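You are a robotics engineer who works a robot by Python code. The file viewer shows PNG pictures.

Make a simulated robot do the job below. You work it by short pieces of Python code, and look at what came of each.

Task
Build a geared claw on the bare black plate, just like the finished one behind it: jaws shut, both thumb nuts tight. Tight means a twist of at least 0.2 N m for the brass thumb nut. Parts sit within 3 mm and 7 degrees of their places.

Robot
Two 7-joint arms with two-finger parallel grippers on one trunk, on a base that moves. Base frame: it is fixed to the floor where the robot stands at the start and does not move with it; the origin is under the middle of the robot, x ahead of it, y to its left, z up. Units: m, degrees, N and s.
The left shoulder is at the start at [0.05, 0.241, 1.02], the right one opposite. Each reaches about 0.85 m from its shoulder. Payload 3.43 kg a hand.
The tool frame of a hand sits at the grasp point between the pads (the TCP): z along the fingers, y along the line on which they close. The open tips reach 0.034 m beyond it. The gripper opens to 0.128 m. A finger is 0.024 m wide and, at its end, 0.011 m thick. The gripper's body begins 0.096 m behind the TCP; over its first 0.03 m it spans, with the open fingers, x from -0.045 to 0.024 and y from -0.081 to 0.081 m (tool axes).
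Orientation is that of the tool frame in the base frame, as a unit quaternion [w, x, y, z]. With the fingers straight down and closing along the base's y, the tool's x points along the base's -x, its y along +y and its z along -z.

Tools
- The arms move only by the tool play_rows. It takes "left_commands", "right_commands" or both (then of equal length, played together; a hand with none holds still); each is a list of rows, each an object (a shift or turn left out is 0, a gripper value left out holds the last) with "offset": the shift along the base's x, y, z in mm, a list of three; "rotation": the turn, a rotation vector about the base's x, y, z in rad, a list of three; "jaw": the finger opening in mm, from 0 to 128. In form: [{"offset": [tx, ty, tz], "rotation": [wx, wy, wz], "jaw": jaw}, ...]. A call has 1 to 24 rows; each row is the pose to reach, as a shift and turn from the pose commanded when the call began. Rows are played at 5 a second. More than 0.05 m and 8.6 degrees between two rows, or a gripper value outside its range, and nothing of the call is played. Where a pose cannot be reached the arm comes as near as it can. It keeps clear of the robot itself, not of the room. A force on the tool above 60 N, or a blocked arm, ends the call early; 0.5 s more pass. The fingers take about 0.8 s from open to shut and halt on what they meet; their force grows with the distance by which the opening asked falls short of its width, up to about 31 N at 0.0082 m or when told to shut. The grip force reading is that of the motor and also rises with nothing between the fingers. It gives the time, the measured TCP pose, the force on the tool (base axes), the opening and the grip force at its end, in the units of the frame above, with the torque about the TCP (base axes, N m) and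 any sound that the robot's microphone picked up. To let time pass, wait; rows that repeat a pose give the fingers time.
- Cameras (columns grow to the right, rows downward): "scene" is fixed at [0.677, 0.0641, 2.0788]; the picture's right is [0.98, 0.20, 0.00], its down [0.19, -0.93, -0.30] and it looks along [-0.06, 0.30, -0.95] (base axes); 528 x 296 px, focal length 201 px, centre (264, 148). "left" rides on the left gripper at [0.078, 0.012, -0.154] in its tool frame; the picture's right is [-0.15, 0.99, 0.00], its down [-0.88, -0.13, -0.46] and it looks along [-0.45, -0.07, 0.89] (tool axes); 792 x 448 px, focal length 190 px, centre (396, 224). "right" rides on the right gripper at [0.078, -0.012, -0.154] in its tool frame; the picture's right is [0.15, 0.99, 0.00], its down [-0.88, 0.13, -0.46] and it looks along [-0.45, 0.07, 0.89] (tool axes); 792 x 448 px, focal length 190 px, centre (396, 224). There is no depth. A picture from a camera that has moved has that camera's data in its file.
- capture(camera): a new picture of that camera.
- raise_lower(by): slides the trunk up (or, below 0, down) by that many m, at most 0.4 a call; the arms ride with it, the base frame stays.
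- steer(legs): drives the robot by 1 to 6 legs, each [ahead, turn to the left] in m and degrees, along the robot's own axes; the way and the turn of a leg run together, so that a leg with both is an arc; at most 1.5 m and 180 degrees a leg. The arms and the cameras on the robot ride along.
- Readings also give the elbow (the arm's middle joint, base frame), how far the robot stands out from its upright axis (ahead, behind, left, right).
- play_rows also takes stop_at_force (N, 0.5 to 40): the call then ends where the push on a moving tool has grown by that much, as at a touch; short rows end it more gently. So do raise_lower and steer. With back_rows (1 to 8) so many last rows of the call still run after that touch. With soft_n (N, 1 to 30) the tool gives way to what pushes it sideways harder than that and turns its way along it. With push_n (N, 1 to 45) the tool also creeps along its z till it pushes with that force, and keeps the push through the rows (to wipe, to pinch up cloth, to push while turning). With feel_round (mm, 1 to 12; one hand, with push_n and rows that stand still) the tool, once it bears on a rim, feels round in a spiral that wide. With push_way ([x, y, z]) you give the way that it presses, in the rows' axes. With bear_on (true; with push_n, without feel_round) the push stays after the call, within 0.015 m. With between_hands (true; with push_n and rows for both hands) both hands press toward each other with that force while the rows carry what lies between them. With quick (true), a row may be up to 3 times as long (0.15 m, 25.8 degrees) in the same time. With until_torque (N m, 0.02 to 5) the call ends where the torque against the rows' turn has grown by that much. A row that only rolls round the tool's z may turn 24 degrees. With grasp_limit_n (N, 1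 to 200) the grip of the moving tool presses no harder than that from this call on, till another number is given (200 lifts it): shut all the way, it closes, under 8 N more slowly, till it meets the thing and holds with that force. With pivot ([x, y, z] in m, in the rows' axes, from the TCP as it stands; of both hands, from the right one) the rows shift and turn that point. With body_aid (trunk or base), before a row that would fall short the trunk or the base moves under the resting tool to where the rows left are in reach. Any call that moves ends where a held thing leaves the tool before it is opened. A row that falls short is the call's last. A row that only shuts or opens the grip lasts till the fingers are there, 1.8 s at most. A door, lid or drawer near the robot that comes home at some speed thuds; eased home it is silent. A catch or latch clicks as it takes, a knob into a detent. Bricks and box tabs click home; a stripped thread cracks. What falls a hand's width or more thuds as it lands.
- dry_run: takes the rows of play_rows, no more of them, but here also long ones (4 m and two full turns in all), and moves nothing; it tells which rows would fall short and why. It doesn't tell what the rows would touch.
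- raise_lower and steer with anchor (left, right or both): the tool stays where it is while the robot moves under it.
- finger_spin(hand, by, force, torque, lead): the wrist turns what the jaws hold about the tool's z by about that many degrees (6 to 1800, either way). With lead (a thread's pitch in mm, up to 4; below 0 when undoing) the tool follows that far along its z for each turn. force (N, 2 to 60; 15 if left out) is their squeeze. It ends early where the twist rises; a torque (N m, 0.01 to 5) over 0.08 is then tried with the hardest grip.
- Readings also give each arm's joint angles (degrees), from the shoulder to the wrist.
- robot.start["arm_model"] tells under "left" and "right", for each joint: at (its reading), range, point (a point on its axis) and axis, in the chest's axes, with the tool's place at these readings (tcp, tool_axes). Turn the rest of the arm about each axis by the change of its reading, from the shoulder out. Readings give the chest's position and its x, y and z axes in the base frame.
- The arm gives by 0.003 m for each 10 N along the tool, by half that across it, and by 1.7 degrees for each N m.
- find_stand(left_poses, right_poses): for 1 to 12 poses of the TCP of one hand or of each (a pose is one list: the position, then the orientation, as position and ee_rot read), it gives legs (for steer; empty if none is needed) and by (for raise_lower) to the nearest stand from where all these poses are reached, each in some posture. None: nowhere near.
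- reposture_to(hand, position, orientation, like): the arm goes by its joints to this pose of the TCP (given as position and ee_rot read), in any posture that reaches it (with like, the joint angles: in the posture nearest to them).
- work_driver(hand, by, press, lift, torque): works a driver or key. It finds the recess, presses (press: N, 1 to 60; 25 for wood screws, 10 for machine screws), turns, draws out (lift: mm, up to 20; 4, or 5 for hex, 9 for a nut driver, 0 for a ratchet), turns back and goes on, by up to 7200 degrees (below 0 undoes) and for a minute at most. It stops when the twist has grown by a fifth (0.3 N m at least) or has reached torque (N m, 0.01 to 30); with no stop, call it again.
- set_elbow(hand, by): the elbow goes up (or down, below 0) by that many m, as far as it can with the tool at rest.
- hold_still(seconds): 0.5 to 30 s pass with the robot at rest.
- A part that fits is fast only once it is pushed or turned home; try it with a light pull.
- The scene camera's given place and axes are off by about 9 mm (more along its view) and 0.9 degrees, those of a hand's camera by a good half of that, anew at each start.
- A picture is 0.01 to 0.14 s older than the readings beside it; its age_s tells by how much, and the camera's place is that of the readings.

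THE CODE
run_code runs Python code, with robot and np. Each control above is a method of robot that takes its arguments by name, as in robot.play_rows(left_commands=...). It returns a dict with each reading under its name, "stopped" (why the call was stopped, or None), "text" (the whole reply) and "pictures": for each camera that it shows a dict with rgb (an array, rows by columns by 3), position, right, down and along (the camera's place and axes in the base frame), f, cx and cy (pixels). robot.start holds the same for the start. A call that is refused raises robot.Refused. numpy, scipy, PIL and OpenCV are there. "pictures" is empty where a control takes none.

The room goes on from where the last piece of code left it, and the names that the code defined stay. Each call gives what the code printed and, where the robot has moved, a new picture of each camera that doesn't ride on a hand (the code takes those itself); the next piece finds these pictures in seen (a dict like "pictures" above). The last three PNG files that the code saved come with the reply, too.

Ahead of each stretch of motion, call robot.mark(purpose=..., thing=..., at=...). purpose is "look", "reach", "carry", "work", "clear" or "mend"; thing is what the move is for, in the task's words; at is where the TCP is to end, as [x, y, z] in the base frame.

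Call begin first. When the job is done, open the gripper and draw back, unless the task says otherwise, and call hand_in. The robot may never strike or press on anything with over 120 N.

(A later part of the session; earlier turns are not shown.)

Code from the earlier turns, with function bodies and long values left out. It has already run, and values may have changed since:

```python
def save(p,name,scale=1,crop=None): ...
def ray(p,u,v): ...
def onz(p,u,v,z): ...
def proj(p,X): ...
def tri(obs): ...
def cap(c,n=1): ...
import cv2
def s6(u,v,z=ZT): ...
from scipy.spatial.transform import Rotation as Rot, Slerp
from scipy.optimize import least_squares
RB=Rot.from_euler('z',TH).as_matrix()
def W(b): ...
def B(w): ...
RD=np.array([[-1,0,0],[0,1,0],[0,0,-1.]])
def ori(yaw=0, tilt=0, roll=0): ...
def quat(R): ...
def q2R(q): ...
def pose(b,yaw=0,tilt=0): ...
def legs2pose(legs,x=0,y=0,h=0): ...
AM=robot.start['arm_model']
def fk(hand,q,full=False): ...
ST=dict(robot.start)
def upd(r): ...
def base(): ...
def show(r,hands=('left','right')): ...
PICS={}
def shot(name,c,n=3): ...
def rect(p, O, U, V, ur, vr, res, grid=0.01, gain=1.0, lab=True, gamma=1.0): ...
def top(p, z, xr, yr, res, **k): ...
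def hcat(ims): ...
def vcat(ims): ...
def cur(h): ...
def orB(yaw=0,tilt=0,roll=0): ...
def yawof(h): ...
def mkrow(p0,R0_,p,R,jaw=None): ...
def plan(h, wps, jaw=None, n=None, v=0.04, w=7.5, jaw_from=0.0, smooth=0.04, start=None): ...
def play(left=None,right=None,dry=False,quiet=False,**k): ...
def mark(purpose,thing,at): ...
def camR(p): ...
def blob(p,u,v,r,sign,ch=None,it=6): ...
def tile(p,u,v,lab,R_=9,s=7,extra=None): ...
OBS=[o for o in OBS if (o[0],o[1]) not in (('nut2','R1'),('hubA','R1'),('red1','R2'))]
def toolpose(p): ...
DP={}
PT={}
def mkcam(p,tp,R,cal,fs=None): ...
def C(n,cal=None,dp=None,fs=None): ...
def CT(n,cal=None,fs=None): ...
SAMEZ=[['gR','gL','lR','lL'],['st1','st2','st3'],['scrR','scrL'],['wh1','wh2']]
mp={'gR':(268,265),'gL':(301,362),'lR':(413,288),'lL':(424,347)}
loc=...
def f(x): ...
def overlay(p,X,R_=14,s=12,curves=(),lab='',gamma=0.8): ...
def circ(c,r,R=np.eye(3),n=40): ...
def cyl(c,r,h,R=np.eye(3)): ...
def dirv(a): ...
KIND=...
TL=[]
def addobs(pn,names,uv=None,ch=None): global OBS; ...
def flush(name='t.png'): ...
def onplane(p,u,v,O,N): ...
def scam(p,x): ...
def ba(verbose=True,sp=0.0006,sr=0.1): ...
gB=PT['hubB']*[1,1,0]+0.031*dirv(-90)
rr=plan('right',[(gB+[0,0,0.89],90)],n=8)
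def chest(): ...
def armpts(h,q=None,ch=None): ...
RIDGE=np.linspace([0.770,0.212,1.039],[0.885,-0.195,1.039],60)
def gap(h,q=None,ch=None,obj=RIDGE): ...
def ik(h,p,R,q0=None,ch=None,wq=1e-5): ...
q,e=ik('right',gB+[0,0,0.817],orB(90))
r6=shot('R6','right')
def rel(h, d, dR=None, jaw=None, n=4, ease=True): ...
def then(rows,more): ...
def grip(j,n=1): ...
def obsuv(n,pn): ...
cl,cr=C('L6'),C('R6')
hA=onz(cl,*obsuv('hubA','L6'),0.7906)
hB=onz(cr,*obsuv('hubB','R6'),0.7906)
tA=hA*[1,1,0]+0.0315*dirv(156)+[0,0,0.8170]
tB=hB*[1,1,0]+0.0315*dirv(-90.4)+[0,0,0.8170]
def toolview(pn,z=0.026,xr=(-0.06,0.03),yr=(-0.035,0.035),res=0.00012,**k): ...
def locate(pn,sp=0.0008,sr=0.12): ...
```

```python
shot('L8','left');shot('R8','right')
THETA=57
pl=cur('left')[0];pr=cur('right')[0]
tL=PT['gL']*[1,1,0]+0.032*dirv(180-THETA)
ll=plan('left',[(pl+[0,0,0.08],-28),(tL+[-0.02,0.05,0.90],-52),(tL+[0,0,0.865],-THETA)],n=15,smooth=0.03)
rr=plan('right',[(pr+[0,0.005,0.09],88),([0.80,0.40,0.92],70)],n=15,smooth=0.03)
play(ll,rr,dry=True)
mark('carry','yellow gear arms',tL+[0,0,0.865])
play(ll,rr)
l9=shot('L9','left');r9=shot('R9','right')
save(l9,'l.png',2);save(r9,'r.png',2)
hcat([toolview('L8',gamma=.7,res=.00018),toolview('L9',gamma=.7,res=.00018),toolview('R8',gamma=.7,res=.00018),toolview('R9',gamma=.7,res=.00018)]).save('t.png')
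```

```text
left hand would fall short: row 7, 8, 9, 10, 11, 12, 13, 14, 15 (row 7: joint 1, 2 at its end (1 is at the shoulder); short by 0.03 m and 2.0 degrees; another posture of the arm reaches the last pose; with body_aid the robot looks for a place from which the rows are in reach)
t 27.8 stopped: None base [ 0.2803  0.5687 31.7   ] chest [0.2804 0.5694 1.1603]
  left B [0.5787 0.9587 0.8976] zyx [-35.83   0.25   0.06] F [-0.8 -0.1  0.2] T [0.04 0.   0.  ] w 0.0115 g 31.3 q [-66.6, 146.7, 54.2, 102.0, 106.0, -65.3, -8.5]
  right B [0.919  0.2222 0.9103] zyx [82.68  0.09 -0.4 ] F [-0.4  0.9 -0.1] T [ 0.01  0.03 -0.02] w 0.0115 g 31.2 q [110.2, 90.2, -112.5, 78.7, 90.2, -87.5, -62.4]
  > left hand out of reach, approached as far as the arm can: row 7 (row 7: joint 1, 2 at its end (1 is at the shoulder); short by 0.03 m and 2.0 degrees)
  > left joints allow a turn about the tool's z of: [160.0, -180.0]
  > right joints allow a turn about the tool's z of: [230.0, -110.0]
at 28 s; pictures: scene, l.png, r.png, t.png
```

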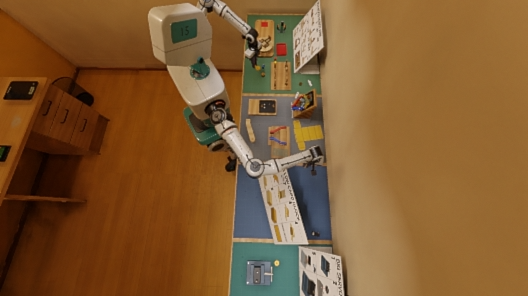

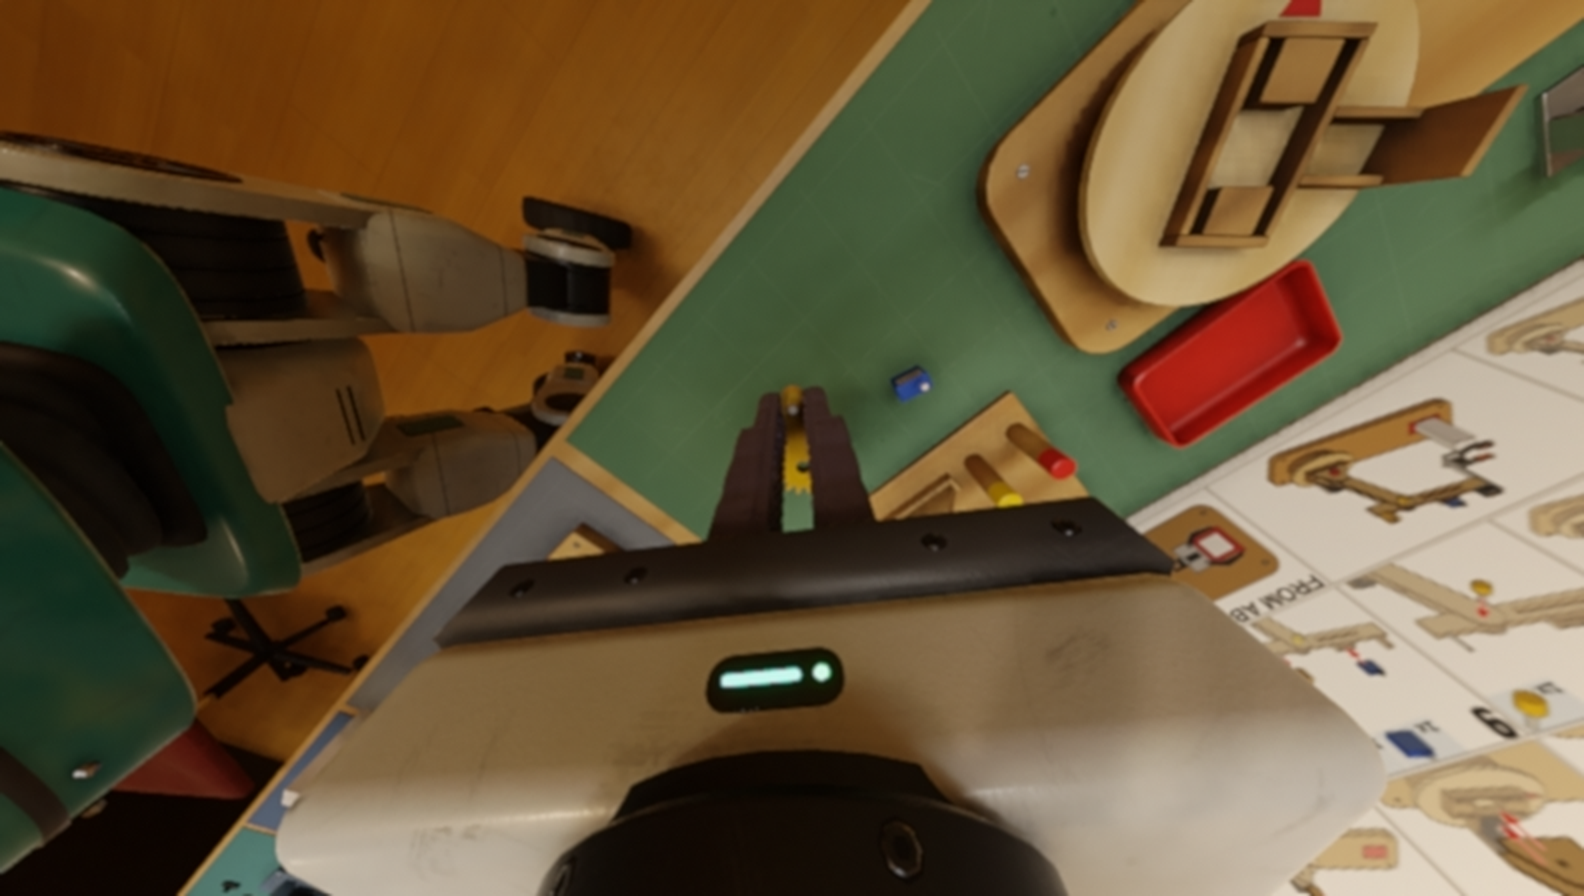

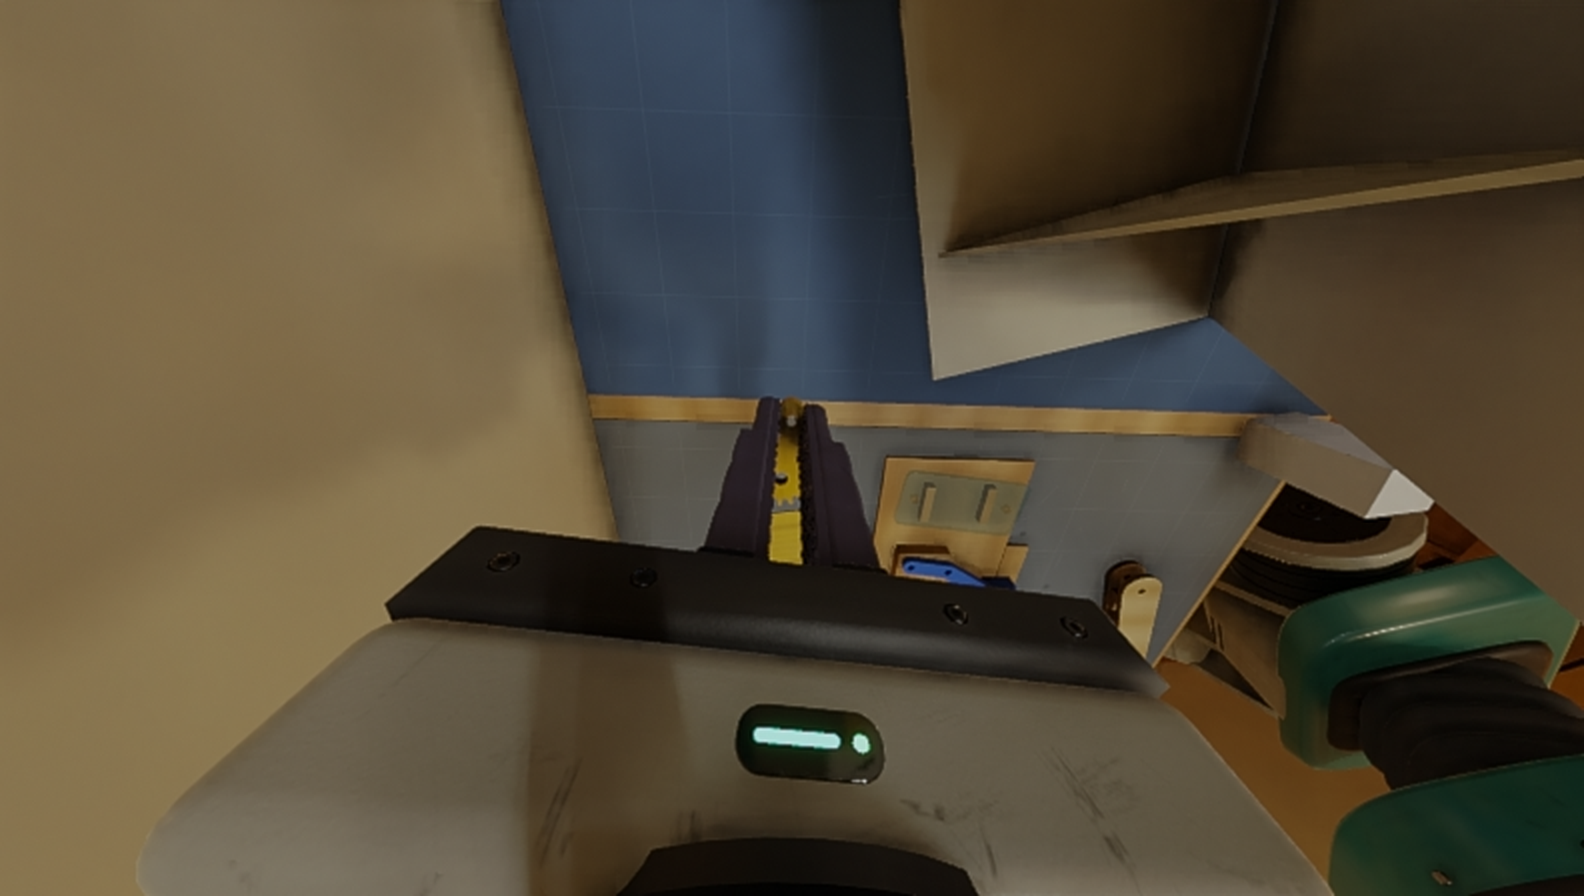

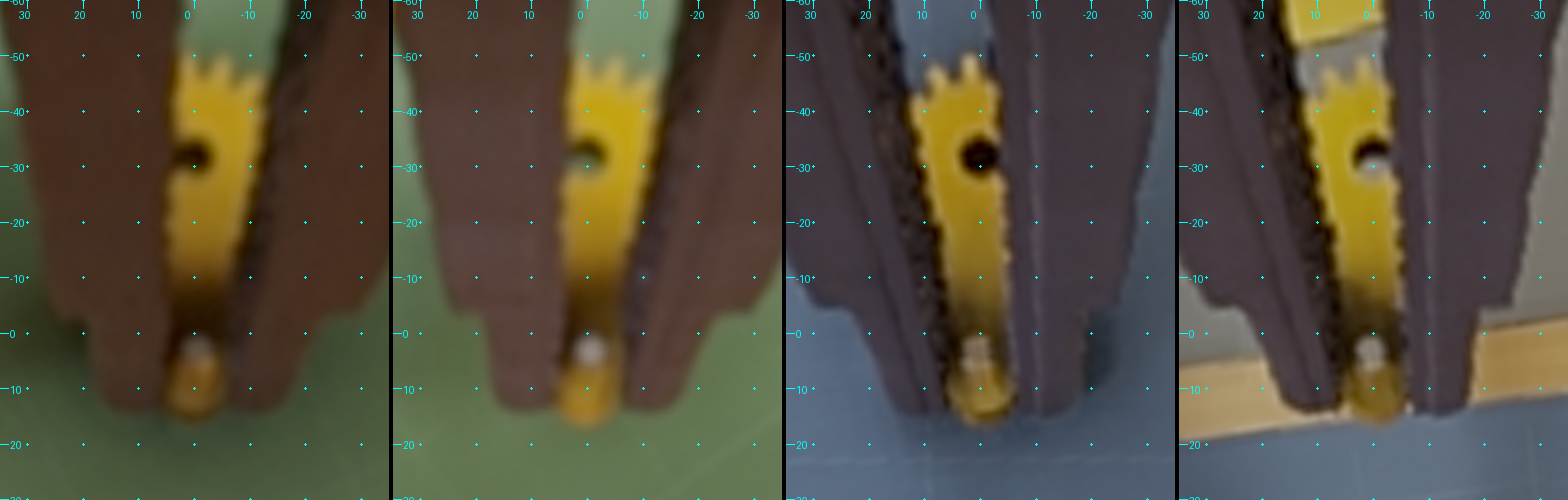

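```python
def go(left=None,right=None,**k):
    kw={}
    if left and right:
        n=max(len(left),len(right));left=left+[left[-1]]*(n-len(left));right=right+[right[-1]]*(n-len(right))
    if left: kw['left_commands']=left
    if right: kw['right_commands']=right
    t=robot.dry_run(**kw)['text']
    if 'every row is in reach' not in t: raise RuntimeError(t)
    return play(left,right,**k)
mark('carry','yellow gear arms',[0.77,0.42,0.91])
go(right=plan('right',[([0.87,0.33,0.915],77),([0.77,0.42,0.91],65)]))
r10=shot('R10','right')
show(robot.steer(legs=[[0,-32]],anchor='both'))
print(B(ST['left_elbow']),B(ST['right_elbow']))
save(r10,'r.png',2)
```

```text
t 29.8 stopped: None base [ 0.2804  0.5686 31.7   ] chest [0.2804 0.5694 1.1603]
  right B [0.7697 0.4196 0.9106] zyx [64.74  0.04  0.32] F [-0.2  0.3  0.1] T [0.03 0.01 0.  ] w 0.0115 g 30.8 q [103.2, 87.0, -106.3, 124.0, 89.2, -87.0, 3.9]
  > right joints allow a turn about the tool's z of: [160.0, -170.0]
t 34.8 stopped: None base [0.2821 0.5722 0.7   ] chest [0.2803 0.5695 1.16  ]
  left B [0.5706 0.9632 0.8969] zyx [-35.11   0.02   0.11] F [-0.2  0.   0.1] T [ 0.02 -0.04 -0.04] w 0.0115 g 31.2 q [-40.3, 82.4, 37.7, 131.2, 83.7, -91.7, 0.4]
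  right B [0.7716 0.4277 0.9107] zyx [65.79  0.29  0.37] F [ 0.3 -0.3  0.4] T [ 0.02 -0.02  0.  ] w 0.0115 g 31.5 q [96.9, 32.7, -102.0, 92.5, 95.8, -81.8, -6.1]
[0.3163 1.121  1.1256] [0.6088 0.1839 1.1892]
at 35 s; pictures: scene, r.png
```

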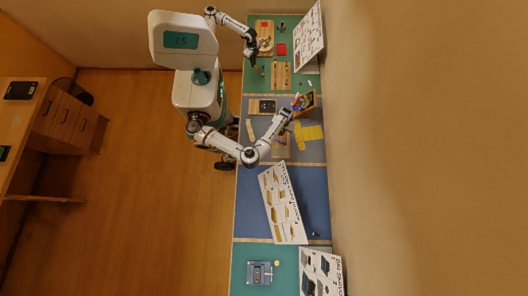

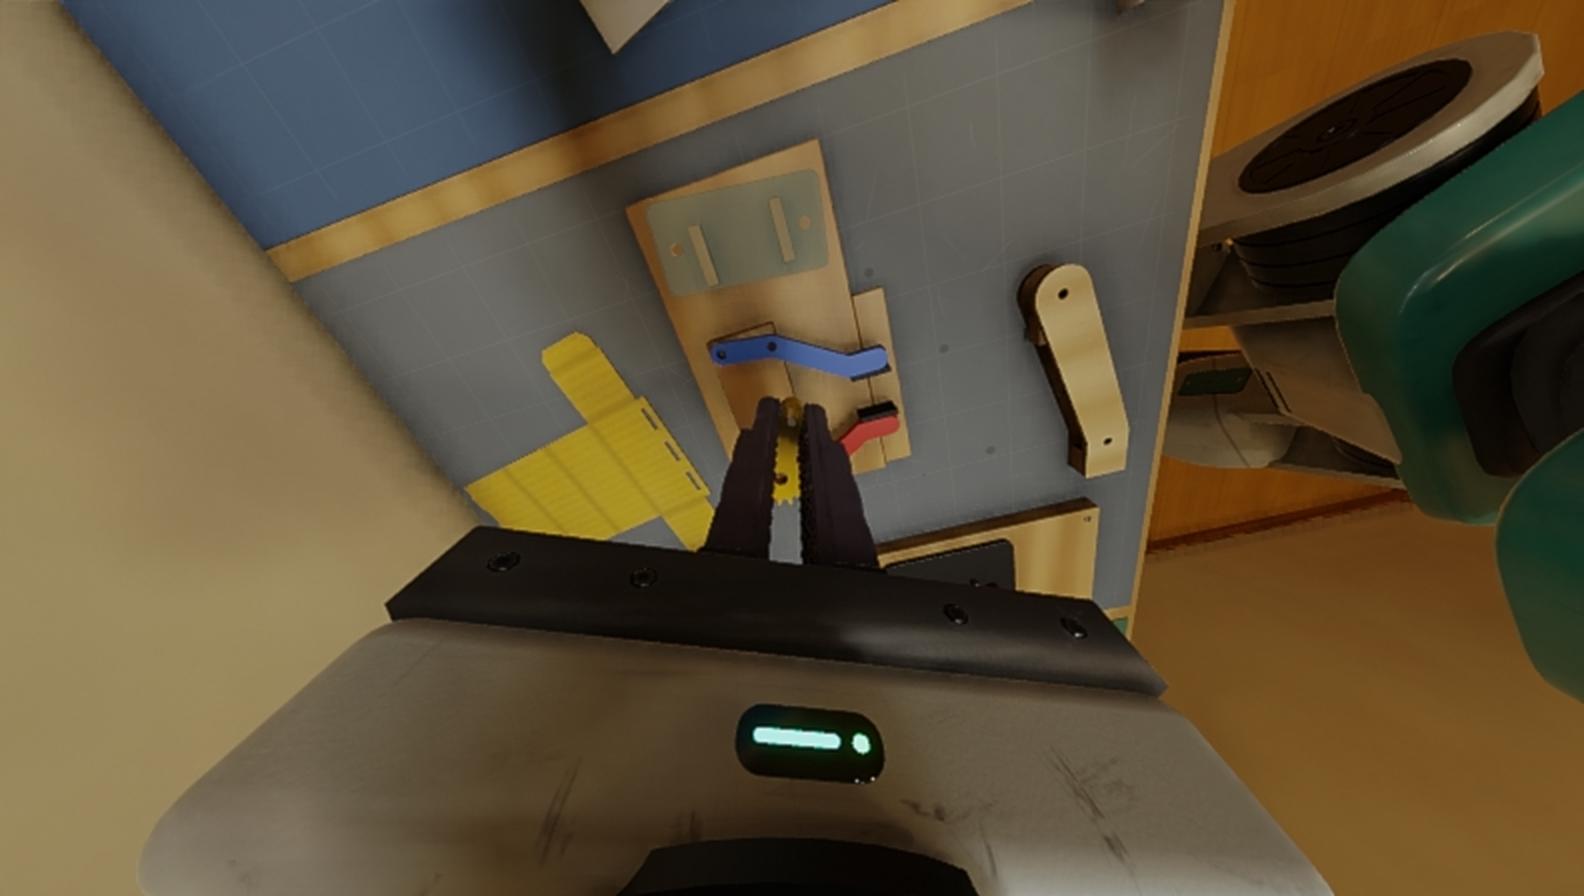

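```python
tgt=tL+[-0.015,0.05,0.91]
q1,e=ik('left',tgt,orB(-THETA),[80,40,-80,110,90,-85,10]);print(q1,e)
q0=np.array(ST['left_joint angles'])
for s in np.linspace(0,1,11):
    pts,p,R=armpts('left',q0+(q1-q0)*s);print(round(s,1),p,pts[3],R[:,2])
play(plan('left',[(tgt,-THETA)]),dry=True);
```

```text
[ 82.0443  48.6073 -83.6388 120.6563  85.6822 -93.0043  13.781 ] 4.937602162463192e-07
0.0 [0.5714 0.9626 0.8984] [0.3153 1.1201 1.1278] [ 0.0006  0.0011 -1.    ]
0.1 [0.5736 0.9503 0.8892] [0.3141 1.1171 1.1069] [ 0.0004 -0.0673 -0.9977]
0.2 [0.5799 0.9297 0.8809] [0.321  1.1127 1.0851] [ 0.0003 -0.1395 -0.9902]
0.3 [0.5895 0.9026 0.8753] [0.3362 1.1069 1.0649] [-0.003  -0.2069 -0.9784]
0.4 [0.6009 0.8713 0.8734] [0.359  1.0997 1.0491] [-0.0117 -0.2609 -0.9653]
0.5 [0.6124 0.8387 0.8754] [0.3879 1.0911 1.0399] [-0.0257 -0.2937 -0.9556]
0.6 [0.6226 0.8077 0.8803] [0.421  1.0814 1.039 ] [-0.0417 -0.2991 -0.9533]
0.7 [0.6314 0.7814 0.8869] [0.4556 1.0707 1.0478] [-0.0537 -0.2728 -0.9606]
0.8 [0.6392 0.7628 0.894 ] [0.489  1.0591 1.0666] [-0.0544 -0.2131 -0.9755]
0.9 [0.6478 0.7543 0.9014] [0.5185 1.0468 1.0949] [-0.0374 -0.1209 -0.992 ]
1.0 [0.6589 0.7576 0.91  ] [0.5413 1.034  1.1318] [-0. -0. -1.]
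every row is in reach
at 35 s; pictures: scene
```

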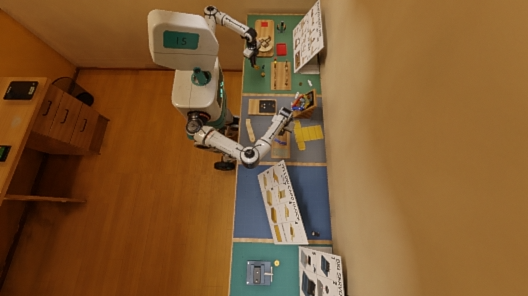

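```python
mark('carry','yellow gear arm',tgt)
show(robot.reposture_to(hand='left',position=[float(v) for v in W(tgt)],orientation=quat(ori(-THETA)),like=[float(v) for v in q1]),['left'])
l11=shot('L11','left',4);save(l11,'l.png',2)
shot('R11','right')
```

```text
t 39.6 stopped: None base [0.2821 0.5722 0.7   ] chest [0.2804 0.5694 1.1598]
  left B [0.6581 0.7582 0.9093] zyx [-56.81   0.     0.  ] F [ 1.  -0.4 -0.1] T [0.03 0.   0.  ] w 0.0115 g 30.7 q [80.6, 48.4, -81.8, 120.6, 85.3, -94.2, 14.0]
at 40 s; pictures: scene, l.png
```

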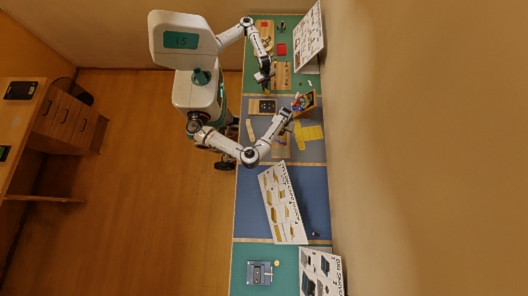

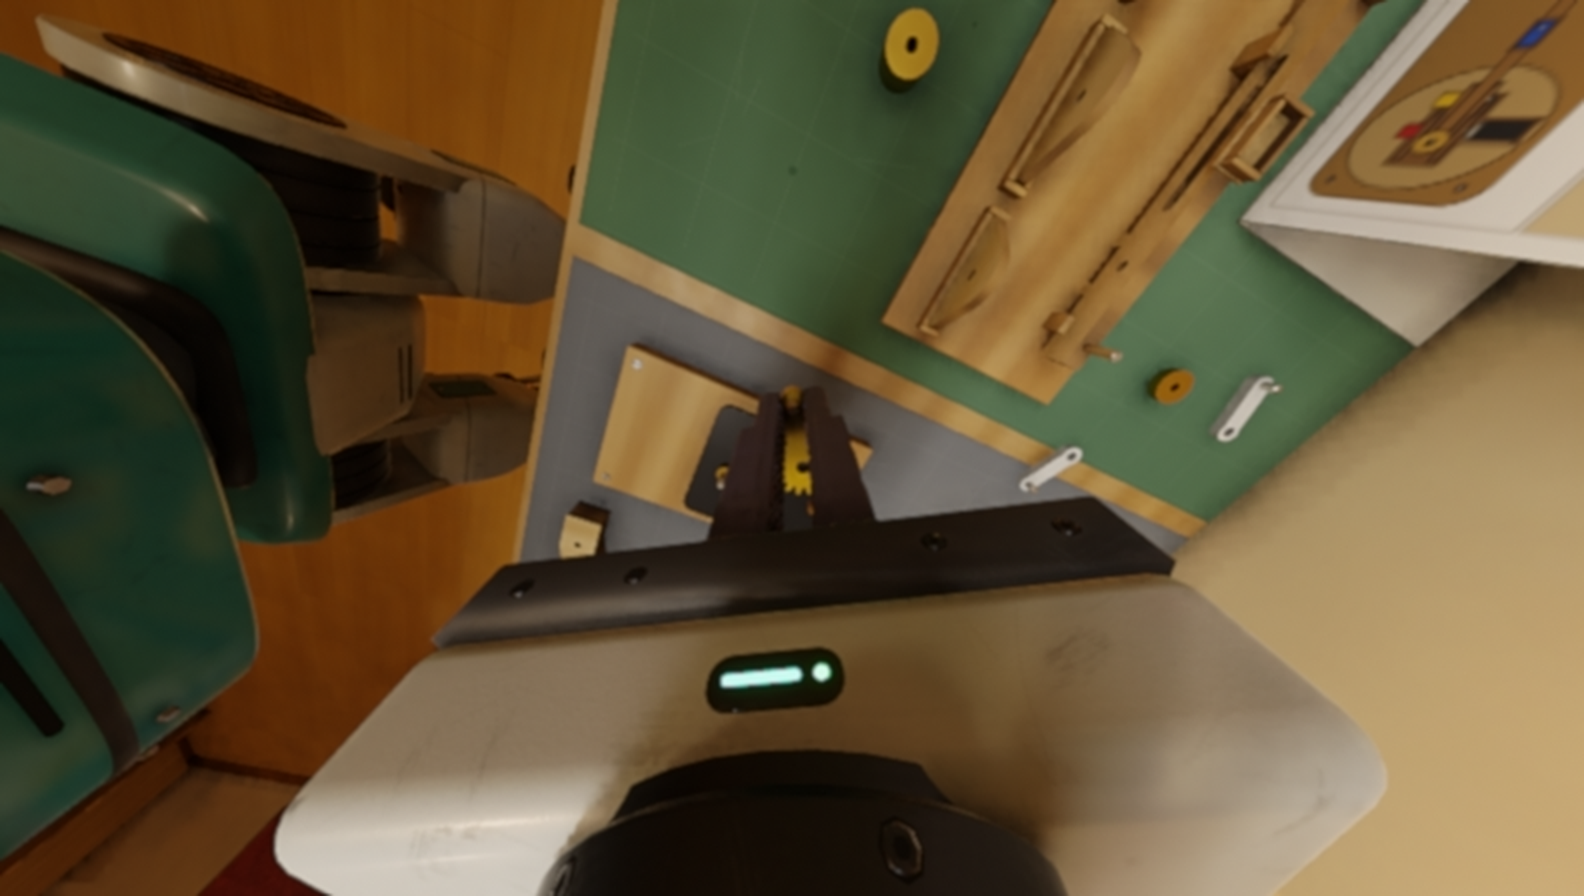

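```python
KIND.update({'nut1':(-1,.0035,[1,0,0]),'lk1':(-1,.0036,None),'lk2':(-1,.0036,None),'st4':(-1,.004,None),'cv1':(1,.004,[1,0,-1]),'cv2':(1,.004,[1,0,-1])})
addobs('L11',['scrL','wh1','st3','nut2']);addobs('L11',['nut1'],(1174,387));addobs('L11',['lk1'],(1227,432));addobs('L11',['lk2'],(1072,456))
addobs('R10',['st1','st2','wh1','wh2']);addobs('R10',['st4'],(868,272));addobs('R5',['st4'],(1019,429))
c=locate('L11')
tL=PT['gL']*[1,1,0]+0.032*dirv(180-THETA)+[0,0,0.856]
mark('carry','yellow gear arm',tL)
go(rel('left',tL-c['tcp'],orB(-THETA)@c['R'].T,n=6))
l12=shot('L12','left',4);save(l12,'l.png',2)
addobs('L12',['scrL','scrR','wh1','st3']);locate('L12');flush()
```

```text
L11 dp [-1.2 -0.2 -0.3] [0.01 0.02 0.09] tcp [0.6584 0.7578 0.9103] zyx [-56.75   0.01   0.  ] res {'scrL': 0.14, 'wh1': 0.08, 'st3': 0.07, 'nut2': 0.03}
t 41.1 stopped: None base [0.2821 0.5722 0.7   ] chest [0.2804 0.5693 1.1598]
  left B [0.6746 0.707  0.8547] zyx [-57.28   0.16  -0.2 ] F [-0.7  0.1  0.3] T [ 0.03  0.01 -0.01] w 0.0115 g 31.4 q [75.3, 37.7, -85.8, 112.9, 77.6, -90.2, 16.7]
  > left joints allow a turn about the tool's z of: [190.0, -160.0]
L12 dp [-0.4  0.2 -0.7] [-0.02 -0.02 -0.09] tcp [0.6749 0.7074 0.8553] zyx [-57.28   0.19  -0.06] res {'scrL': 0.61, 'scrR': 0.37, 'wh1': 0.07, 'st3': 0.04}
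at 41 s; pictures: scene, l.png, t.png
```

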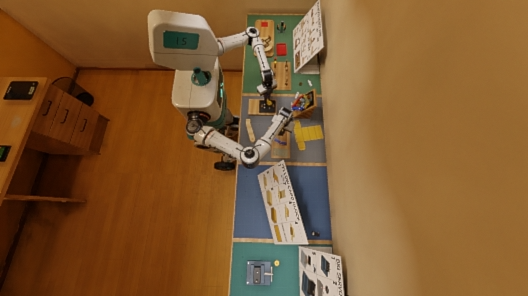

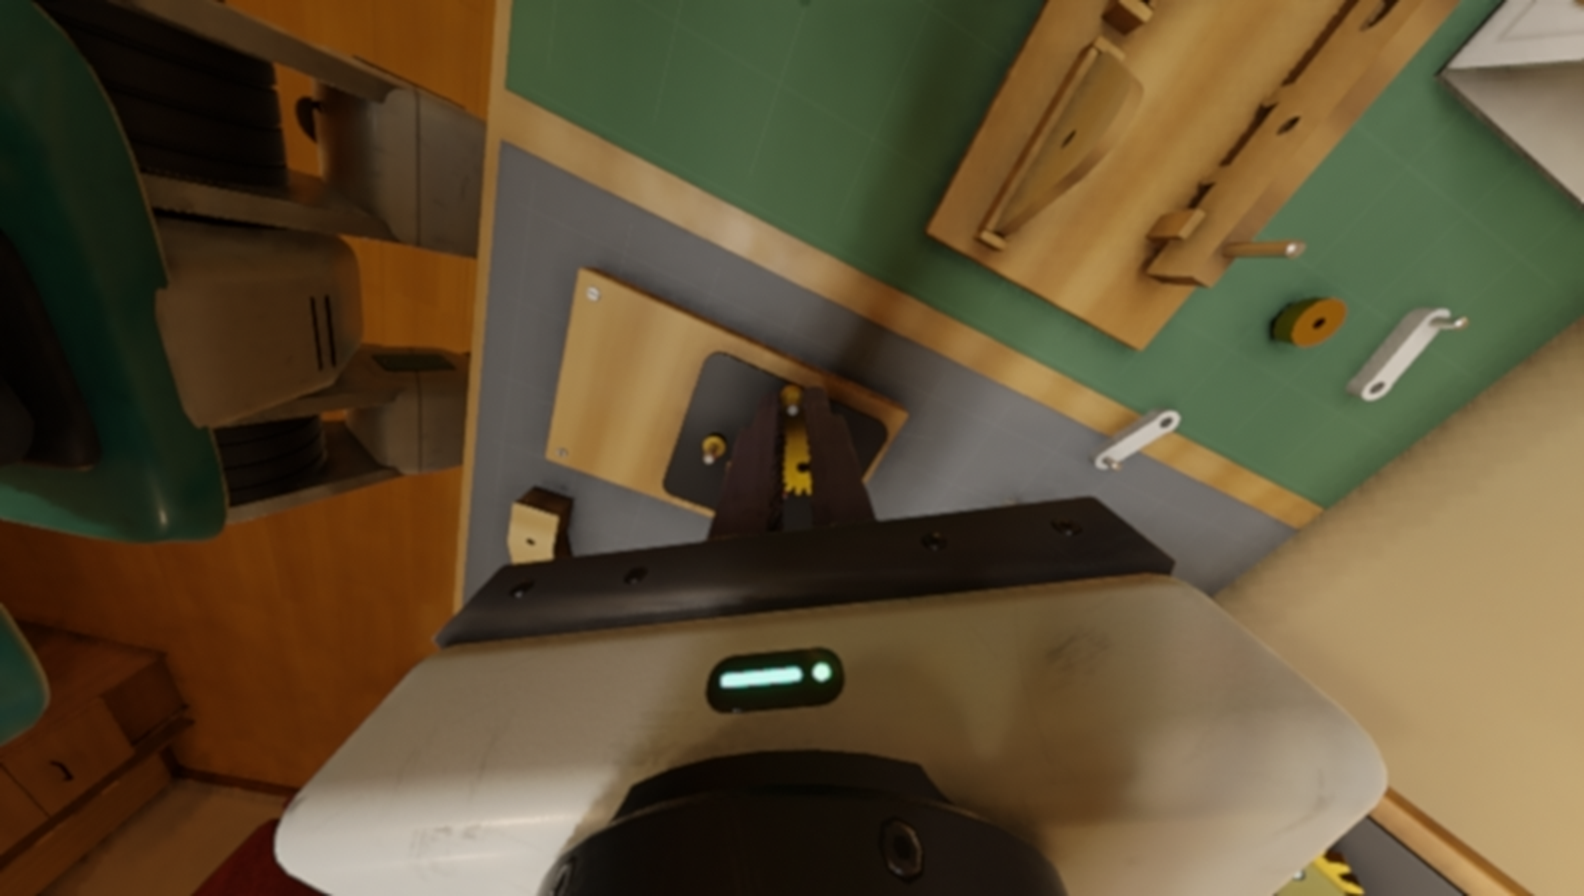

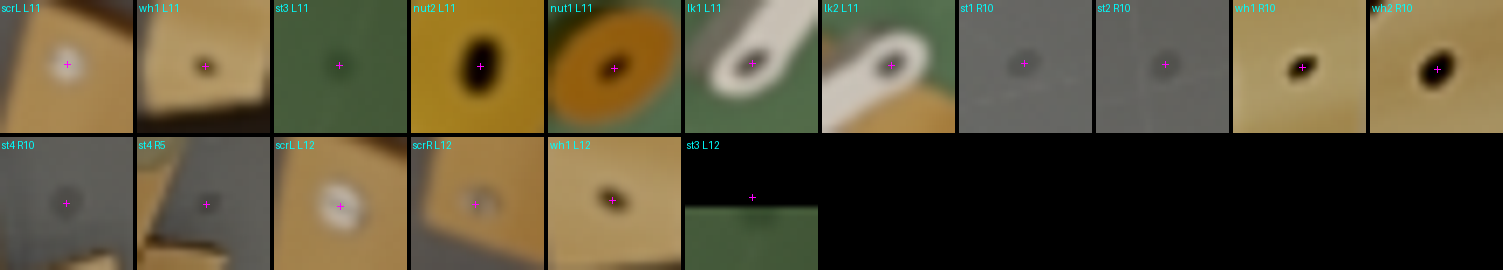

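```python
from scipy.ndimage import map_coordinates
def handmask(pn):
    ct=CT(pn);w=PICS[pn]['w']/2;m=np.zeros((448,792),np.uint8)
    for s in(1,-1):
        P_=[[x,s*y,z] for x in(-.013,.013) for y,z in((w-.001,.035),(w+.013,.035),(w+.017,.0),(w+.022,-.09),(w-.001,-.09))]
        cv2.fillConvexPoly(m,cv2.convexHull(proj(ct,P_).astype(np.int32)),1)
    if PICS[pn]['cam']=='left': poly=[(250,280),(552,245),(600,282),(695,385),(650,448),(160,448),(135,420),(215,318)]
    else: poly=[(237,260),(548,296),(586,342),(670,448),(65,448),(70,420),(192,300)]
    cv2.fillPoly(m,[np.array(poly,np.int32)],1)
    return cv2.dilate(m,np.ones((5,5),np.uint8))
def edgepts(pn,A,Bq,inward,ch,sign,n=50,rng=2.2,minc=4,c=None):
    c=C(pn) if c is None else c;g=np.asarray(PICS[pn]['rgb'],float)@np.array(ch,float);m=handmask(pn)
    X=np.linspace(A,Bq,n);uv=proj(c,X);t=uv[-1]-uv[0];t/=np.linalg.norm(t);nn=np.array([-t[1],t[0]])
    if (proj(c,X[0]+np.array(inward)*.002)-uv[0])@nn<0: nn=-nn
    ss=np.arange(-rng-1,rng+1.01,0.1);out=[]
    for q in uv:
        if not(5<q[0]<787 and 5<q[1]<443) or m[int(q[1]),int(q[0])]: continue
        pr=np.mean([map_coordinates(g,[(q[1]+k*t[1]+ss*nn[1]-.5),(q[0]+k*t[0]+ss*nn[0]-.5)],order=1) for k in(-1,0,1)],0)
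        d=sign*(pr[20:]-pr[:-20]);i=d.argmax()
        if d[i]<minc or i<5 or i>len(d)-6: continue
        wv=np.clip(d-0.7*d[i],0,None)*(np.abs(np.arange(len(d))-i)<12)
        out.append(q+nn*(wv@ss[10:-10])/wv.sum())
    return np.array(out)
def fitline(P_):
    if len(P_)<8: return None
    best=None
    for i in range(len(P_)):
        for j in range(i+4,len(P_),2):
            t=P_[j]-P_[i];nn=np.array([-t[1],t[0]])/np.linalg.norm(t);inl=np.abs((P_-P_[i])@nn)<.22
            if best is None or inl.sum()>best.sum(): best=inl
    Q=P_[best];m=Q.mean(0);nn=np.linalg.svd(Q-m)[2][1]
    return (np.append(nn,-nn@m),Q) if len(Q)>=8 else None
zb=0.8003
PT.update({'bNR':np.array([0.5455,0.6040,zb]),'bNL':np.array([0.5452,0.7242,zb]),'bFL':np.array([0.7412,0.7247,zb]),'bFR':np.array([0.7415,0.6046,zb])})
SAMEZ.append(['bNR','bNL','bFL','bFR']);SAMEZ[1].append('st4')
def addboard(pn):
    global OBS
    nm=['bNR','bNL','bFL','bFR'];inw=[[1,0,0],[0,-1,0],[-1,0,0],[0,1,0]];Ls=[];c=C(pn)
    for i in range(4):
        A,Bq=PT[nm[i]],PT[nm[(i+1)%4]]
        Ls.append(fitline(edgepts(pn,A+(Bq-A)*.03,Bq-(Bq-A)*.03,inw[i],[1,0.3,0],1)))
    OBS=[o for o in OBS if not(o[1]==pn and o[0] in nm)]
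    for i in range(4):
        a,b=Ls[i-1],Ls[i]
        if a is None or b is None: continue
        x=np.cross(a[0],b[0]);x=x[:2]/x[2]
        ok=all(np.linalg.norm(l[1]-x,axis=1).min()<0.45*np.linalg.norm(l[1]-x,axis=1).max() for l in(a,b))
        if ok and 0<x[0]<792 and 0<x[1]<448: OBS.append((nm[i],pn,x[0],x[1]));TL.append(tile(PICS[pn],x[0],x[1],nm[i]+' '+pn))
OBS=[o for o in OBS if (o[0],o[1]) not in(('st3','L12'),('scrR','L12'),('scrR','R2'),('scrR','R4'))]
for pn in('R1','R2','R3','R4','L2','L11','L12'): addboard(pn)
addobs('L12',['nut1'],(1319,323));addobs('L12',['lk1'],(1377,388));addobs('L12',['lk2'],(1167,422))
KIND['kh1']=(-1,.002,None);KIND['sN']=(1,.003,[-.3,0,1]);KIND['sF']=(1,.003,[-.3,0,1])
addobs('R3',['sN'],(811.5,340));addobs('R3',['sF'],(719,408));addobs('R4',['sF'],(822,408));addobs('L12',['sN'],(708,459));addobs('R2',['sN'],(629,371))
OBS.append(('nut1','L0',610+305/16,165+1845/16))
flush();ba()
c=locate('L12')
```

```text
rms 0.189 finger 0.299 [0.0113 0.0013] [0.9998 0.9999]
left [-3.12 -1.53 -7.26] [0.07 0.27 0.12] sd [0.43 0.28 0.65] [0.06 0.09 0.05]
right [ 0.47  1.04 -1.99] [ 0.18  0.41 -0.57] sd [0.38 0.26 0.62] [0.06 0.07 0.05]
bad [('bFL', 'R1', array([-1.8, -1.7])), ('bFR', 'R1', array([0.5, 0.3])), ('bFL', 'R3', array([ 0.6, -0.1]))]
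bFL [0.7432 0.7268 0.799 ]; bFR [0.7437 0.6027 0.7999]; bNL [0.5438 0.726  0.7994]; bNR [0.5441 0.6025 0.7995]; blu1 [0.8067 0.3883 0.8111]; blu2 [0.7721 0.3925 0.8109]; gL [0.6917 0.6809 0.8145]; gR [0.6919 0.6482 0.8145]; hubA [0.571  1.0433 0.7909]; hubB [0.9688 0.1705 0.7912]; lL [0.6577 0.6764 0.8144]; lR [0.6577 0.6524 0.8145]; lk1 [1.001  0.8583 0.7892]; lk2 [0.9    0.7877 0.7908]; nut1 [0.9227 0.866  0.7959]; nut2 [0.641  0.939  0.8048]; red1 [0.806  0.5038 0.8108]; red2 [0.772  0.4994 0.811 ]; sF [0.7218 0.6644 0.8309]; sN [0.6418 0.6645 0.8309]; scrL [0.5535 0.7162 0.8009]; st1 [0.6242 0.5313 0.7827]; st2 [0.653  0.4348 0.7825]; st3 [0.6062 0.869  0.7825]; st4 [0.6969 0.3691 0.7825]; wh1 [0.5473 0.5335 0.8059]; wh2 [0.5834 0.4138 0.8059]
L12 dp [-0.4  0.7 -0.4] [0.02 0.04 0.02] tcp [0.6749 0.7078 0.8555] zyx [-57.18   0.25  -0.09] res {'scrL': 0.12, 'wh1': 0.05, 'bNR': 0.09, 'bNL': 0.14, 'bFL': 0.01, 'nut1': 0.01, 'lk1': 0.02, 'lk2': 0.04, 'sN': 0.02}
at 41 s; pictures: t.png
```

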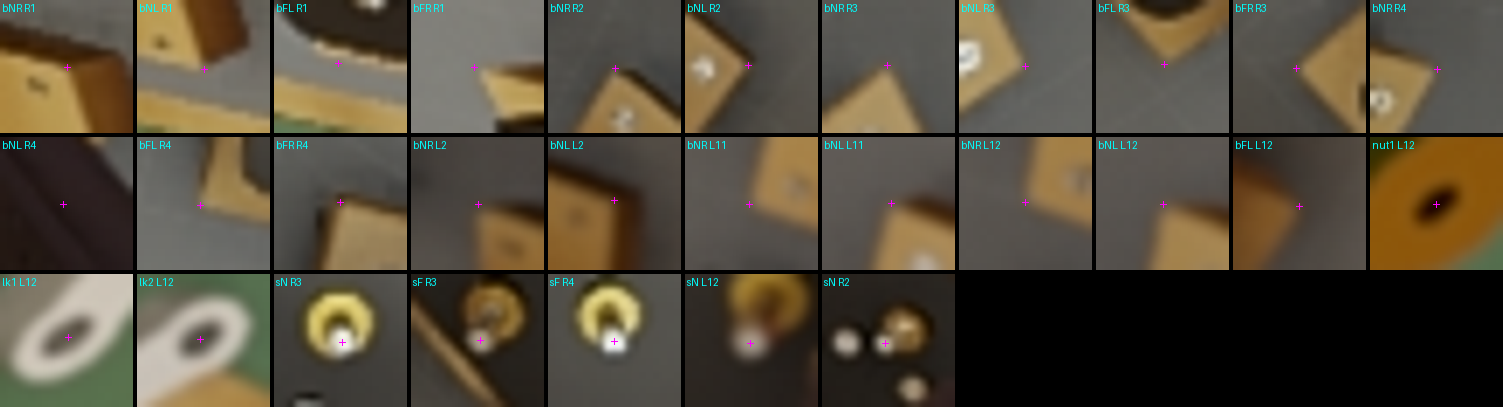

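View /workdir/runs/start0/t.png

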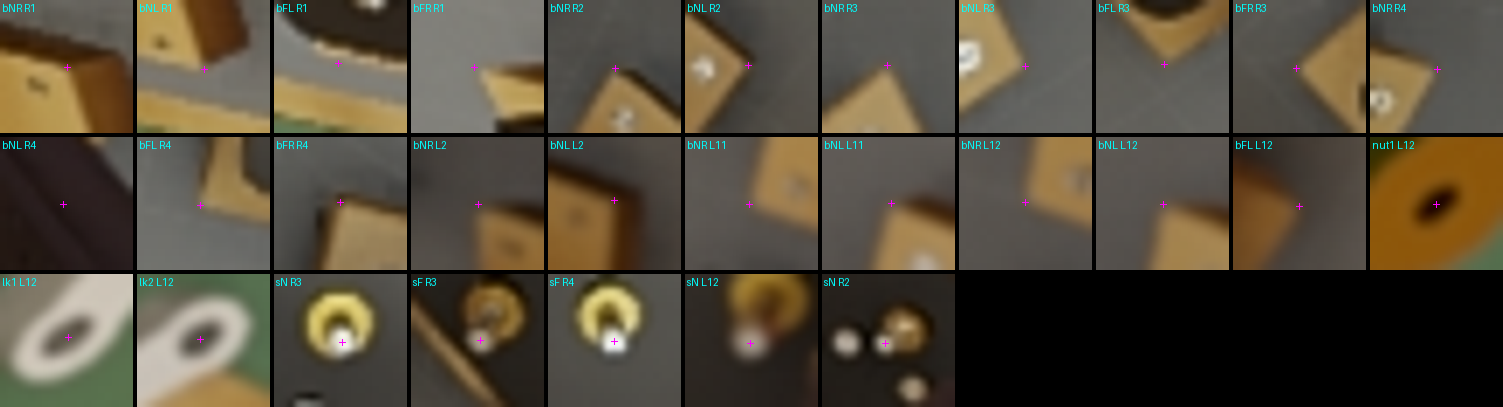

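```python
OBS=[o for o in OBS if not(o[1]=='R1' and o[0].startswith('bF')) and (o[0],o[1])!=('bFL','R3')]
hubL=np.array([-0.0319,0.0002,0.0345])
hw=c['tcp']+c['R']@hubL;print(hw,PT['gL'])
d=PT['gL']+[0,0,0.002]-hw
mark('carry','yellow gear arm',c['tcp']+d-[0,0,0.012])
rows=then(rel('left',d,n=2,ease=False),rel('left',[0,0,-0.013],n=14,ease=False))
play(rows,stop_at_force=3)
shot('L13','left');addobs('L13',['scrL','wh1','nut1','lk1','lk2','sN']);addboard('L13');TL.clear();c=locate('L13')
print(c['tcp']+c['R']@hubL)
hcat([toolview('L12',gamma=.7,res=.00015),toolview('L13',gamma=.7,res=.00015)]).save('t.png')
```

```text
[0.6923 0.6812 0.8209] [0.6917 0.6809 0.8145]
t 43.0 stopped: stopped in row 7 (left hand): the force on the tool changed by as much as was asked; the commanded pose now lies on the row's line, as far along as the tool got base [0.2821 0.5722 0.7   ] chest [0.2803 0.5695 1.1598]
  left B [0.6738 0.7082 0.8493] zyx [-57.28   0.16  -0.2 ] F [-0.7  0.8 -0.1] T [-0.   -0.01  0.  ] w 0.0115 g 31.1 q [74.7, 37.7, -86.2, 112.7, 76.8, -89.6, 16.6]
  > left joints allow a turn about the tool's z of: [190.0, -160.0]
  > stopped in row 7 (left hand): the force on the tool changed by as much as was asked; the commanded pose now lies on the row's line, as far along as the tool got
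L13 dp [-1.1  0.5  0.8] [-0.01  0.03  0.14] tcp [0.6745 0.7077 0.8495] zyx [-57.19   0.2   -0.11] res {'scrL': 0.02, 'wh1': 0.08, 'nut1': 0.11, 'lk1': 0.08, 'lk2': 0.07, 'sN': 0.05, 'bNR': 0.12, 'bNL': 0.11, 'bFL': 0.07}
[0.6919 0.681  0.8149]
at 43 s; pictures: scene, t.png
```

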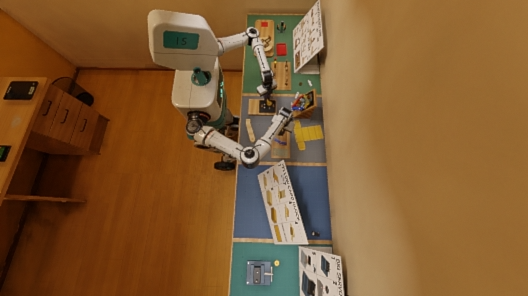

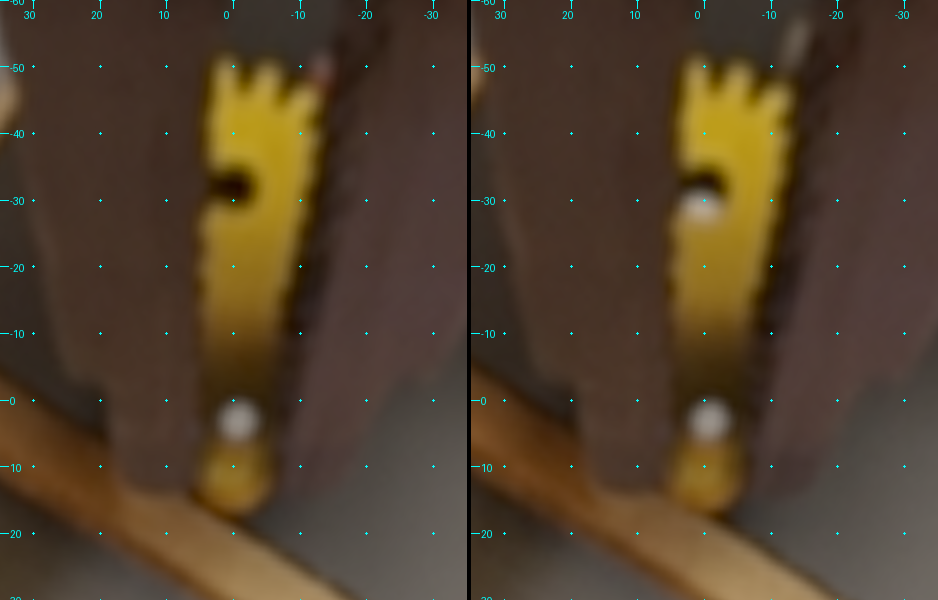

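```python
shot('L13','left',10)
ct=CT('L13');pin=c['R'].T@(PT['gL']-c['tcp']);print(pin, c['R'].T@(PT['gR']-c['tcp']))
a=overlay(ct,[-.032,0,.0265],R_=10,s=28,curves=[circ(pin,.0032),circ([-.0321,.0002,.0265],.004)],gamma=1.4)
b=overlay(CT('L12'),[-.032,0,.0265],R_=10,s=28,curves=[circ([-.0321,.0002,.0265],.004)],gamma=1.4)
c4=C('R4');ob=[(c4,k,u/2,v/2) for k,(u,v) in mp.items()]+[(c4,'sR',631/2,226/2),(c4,'sL',622/2,391/2),(C('R3'),'sR',499/2,431/2),(C('R3'),'sL',608/2,524/2),(C('R3'),'gR',324.5/2,644/2)]
s=least_squares(lambda x:np.concatenate([proj(p,x[:3]+Rot.from_rotvec(x[3:]).as_matrix()@loc[k])-[u,v] for p,k,u,v in ob]),[.95,.62,.94,0,-.95,0]);MO,MR=s.x[:3],Rot.from_rotvec(s.x[3:]).as_matrix()
m=rect(c4,MO+MR[:,2]*-0.001,MR[:,1],MR[:,0],(0.025,-0.04),(0.012,-0.012),0.00005,gamma=1.2,grid=0.002)
vcat([hcat([a,b]),m]).save('t.png')
robot.capture(camera='right');
```

```text
[-0.032  -0.      0.0349] [-0.0595 -0.0176  0.0348]
at 43 s; pictures: t.png
```

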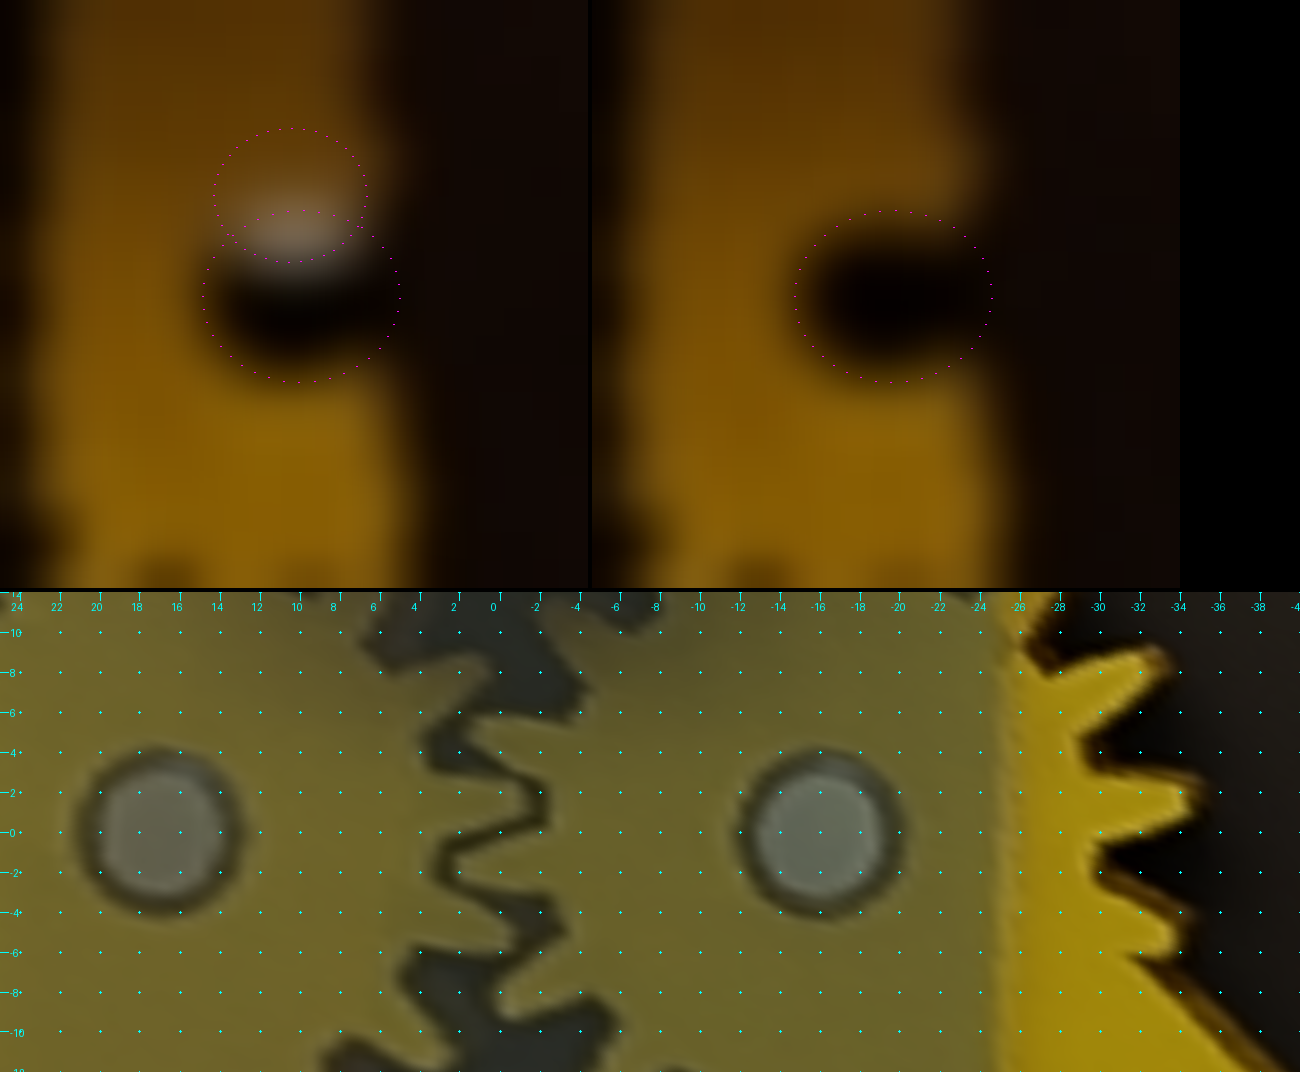

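```python
play(rel('left',[-0.0001,0,-0.0115],n=16,ease=False),stop_at_force=6)
def locL(pn,fe=('scrL','wh1','nut1','lk1','lk2','sN')):
    shot(pn,'left',4);addobs(pn,fe);addboard(pn);TL.clear();return locate(pn)
c=locL('L14');print(c['tcp']+c['R']@hubL)
hcat([toolview('L13',gamma=.7,res=.00015),toolview('L14',gamma=.7,res=.00015)]).save('t.png')
```

```text
t 44.8 stopped: stopped in row 6 (left hand): the force on the tool changed by as much as was asked; the commanded pose now lies on the row's line, as far along as the tool got base [0.2821 0.5722 0.7   ] chest [0.2803 0.5695 1.1598]
  left B [0.6736 0.7084 0.849 ] zyx [-57.17  -0.11   0.05] F [-0.9  0.4  0. ] T [0.   0.   0.01] w 0.0115 g 30.9 q [74.5, 37.9, -86.2, 113.0, 76.5, -89.4, 16.7]
  > left joints allow a turn about the tool's z of: [190.0, -160.0]
  > stopped in row 6 (left hand): the force on the tool changed by as much as was asked; the commanded pose now lies on the row's line, as far along as the tool got
L14 dp [ 0.1 -0.1  1.3] [0.02 0.08 0.1 ] tcp [0.6742 0.7079 0.8492] zyx [-57.16  -0.05   0.03] res {'scrL': 0.12, 'wh1': 0.05, 'nut1': 0.01, 'lk1': 0.04, 'lk2': 0.09, 'sN': 0.09, 'bNR': 0.13, 'bNL': 0.08, 'bFL': 0.01}
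[0.6917 0.6812 0.8147]
at 45 s; pictures: scene, t.png
```

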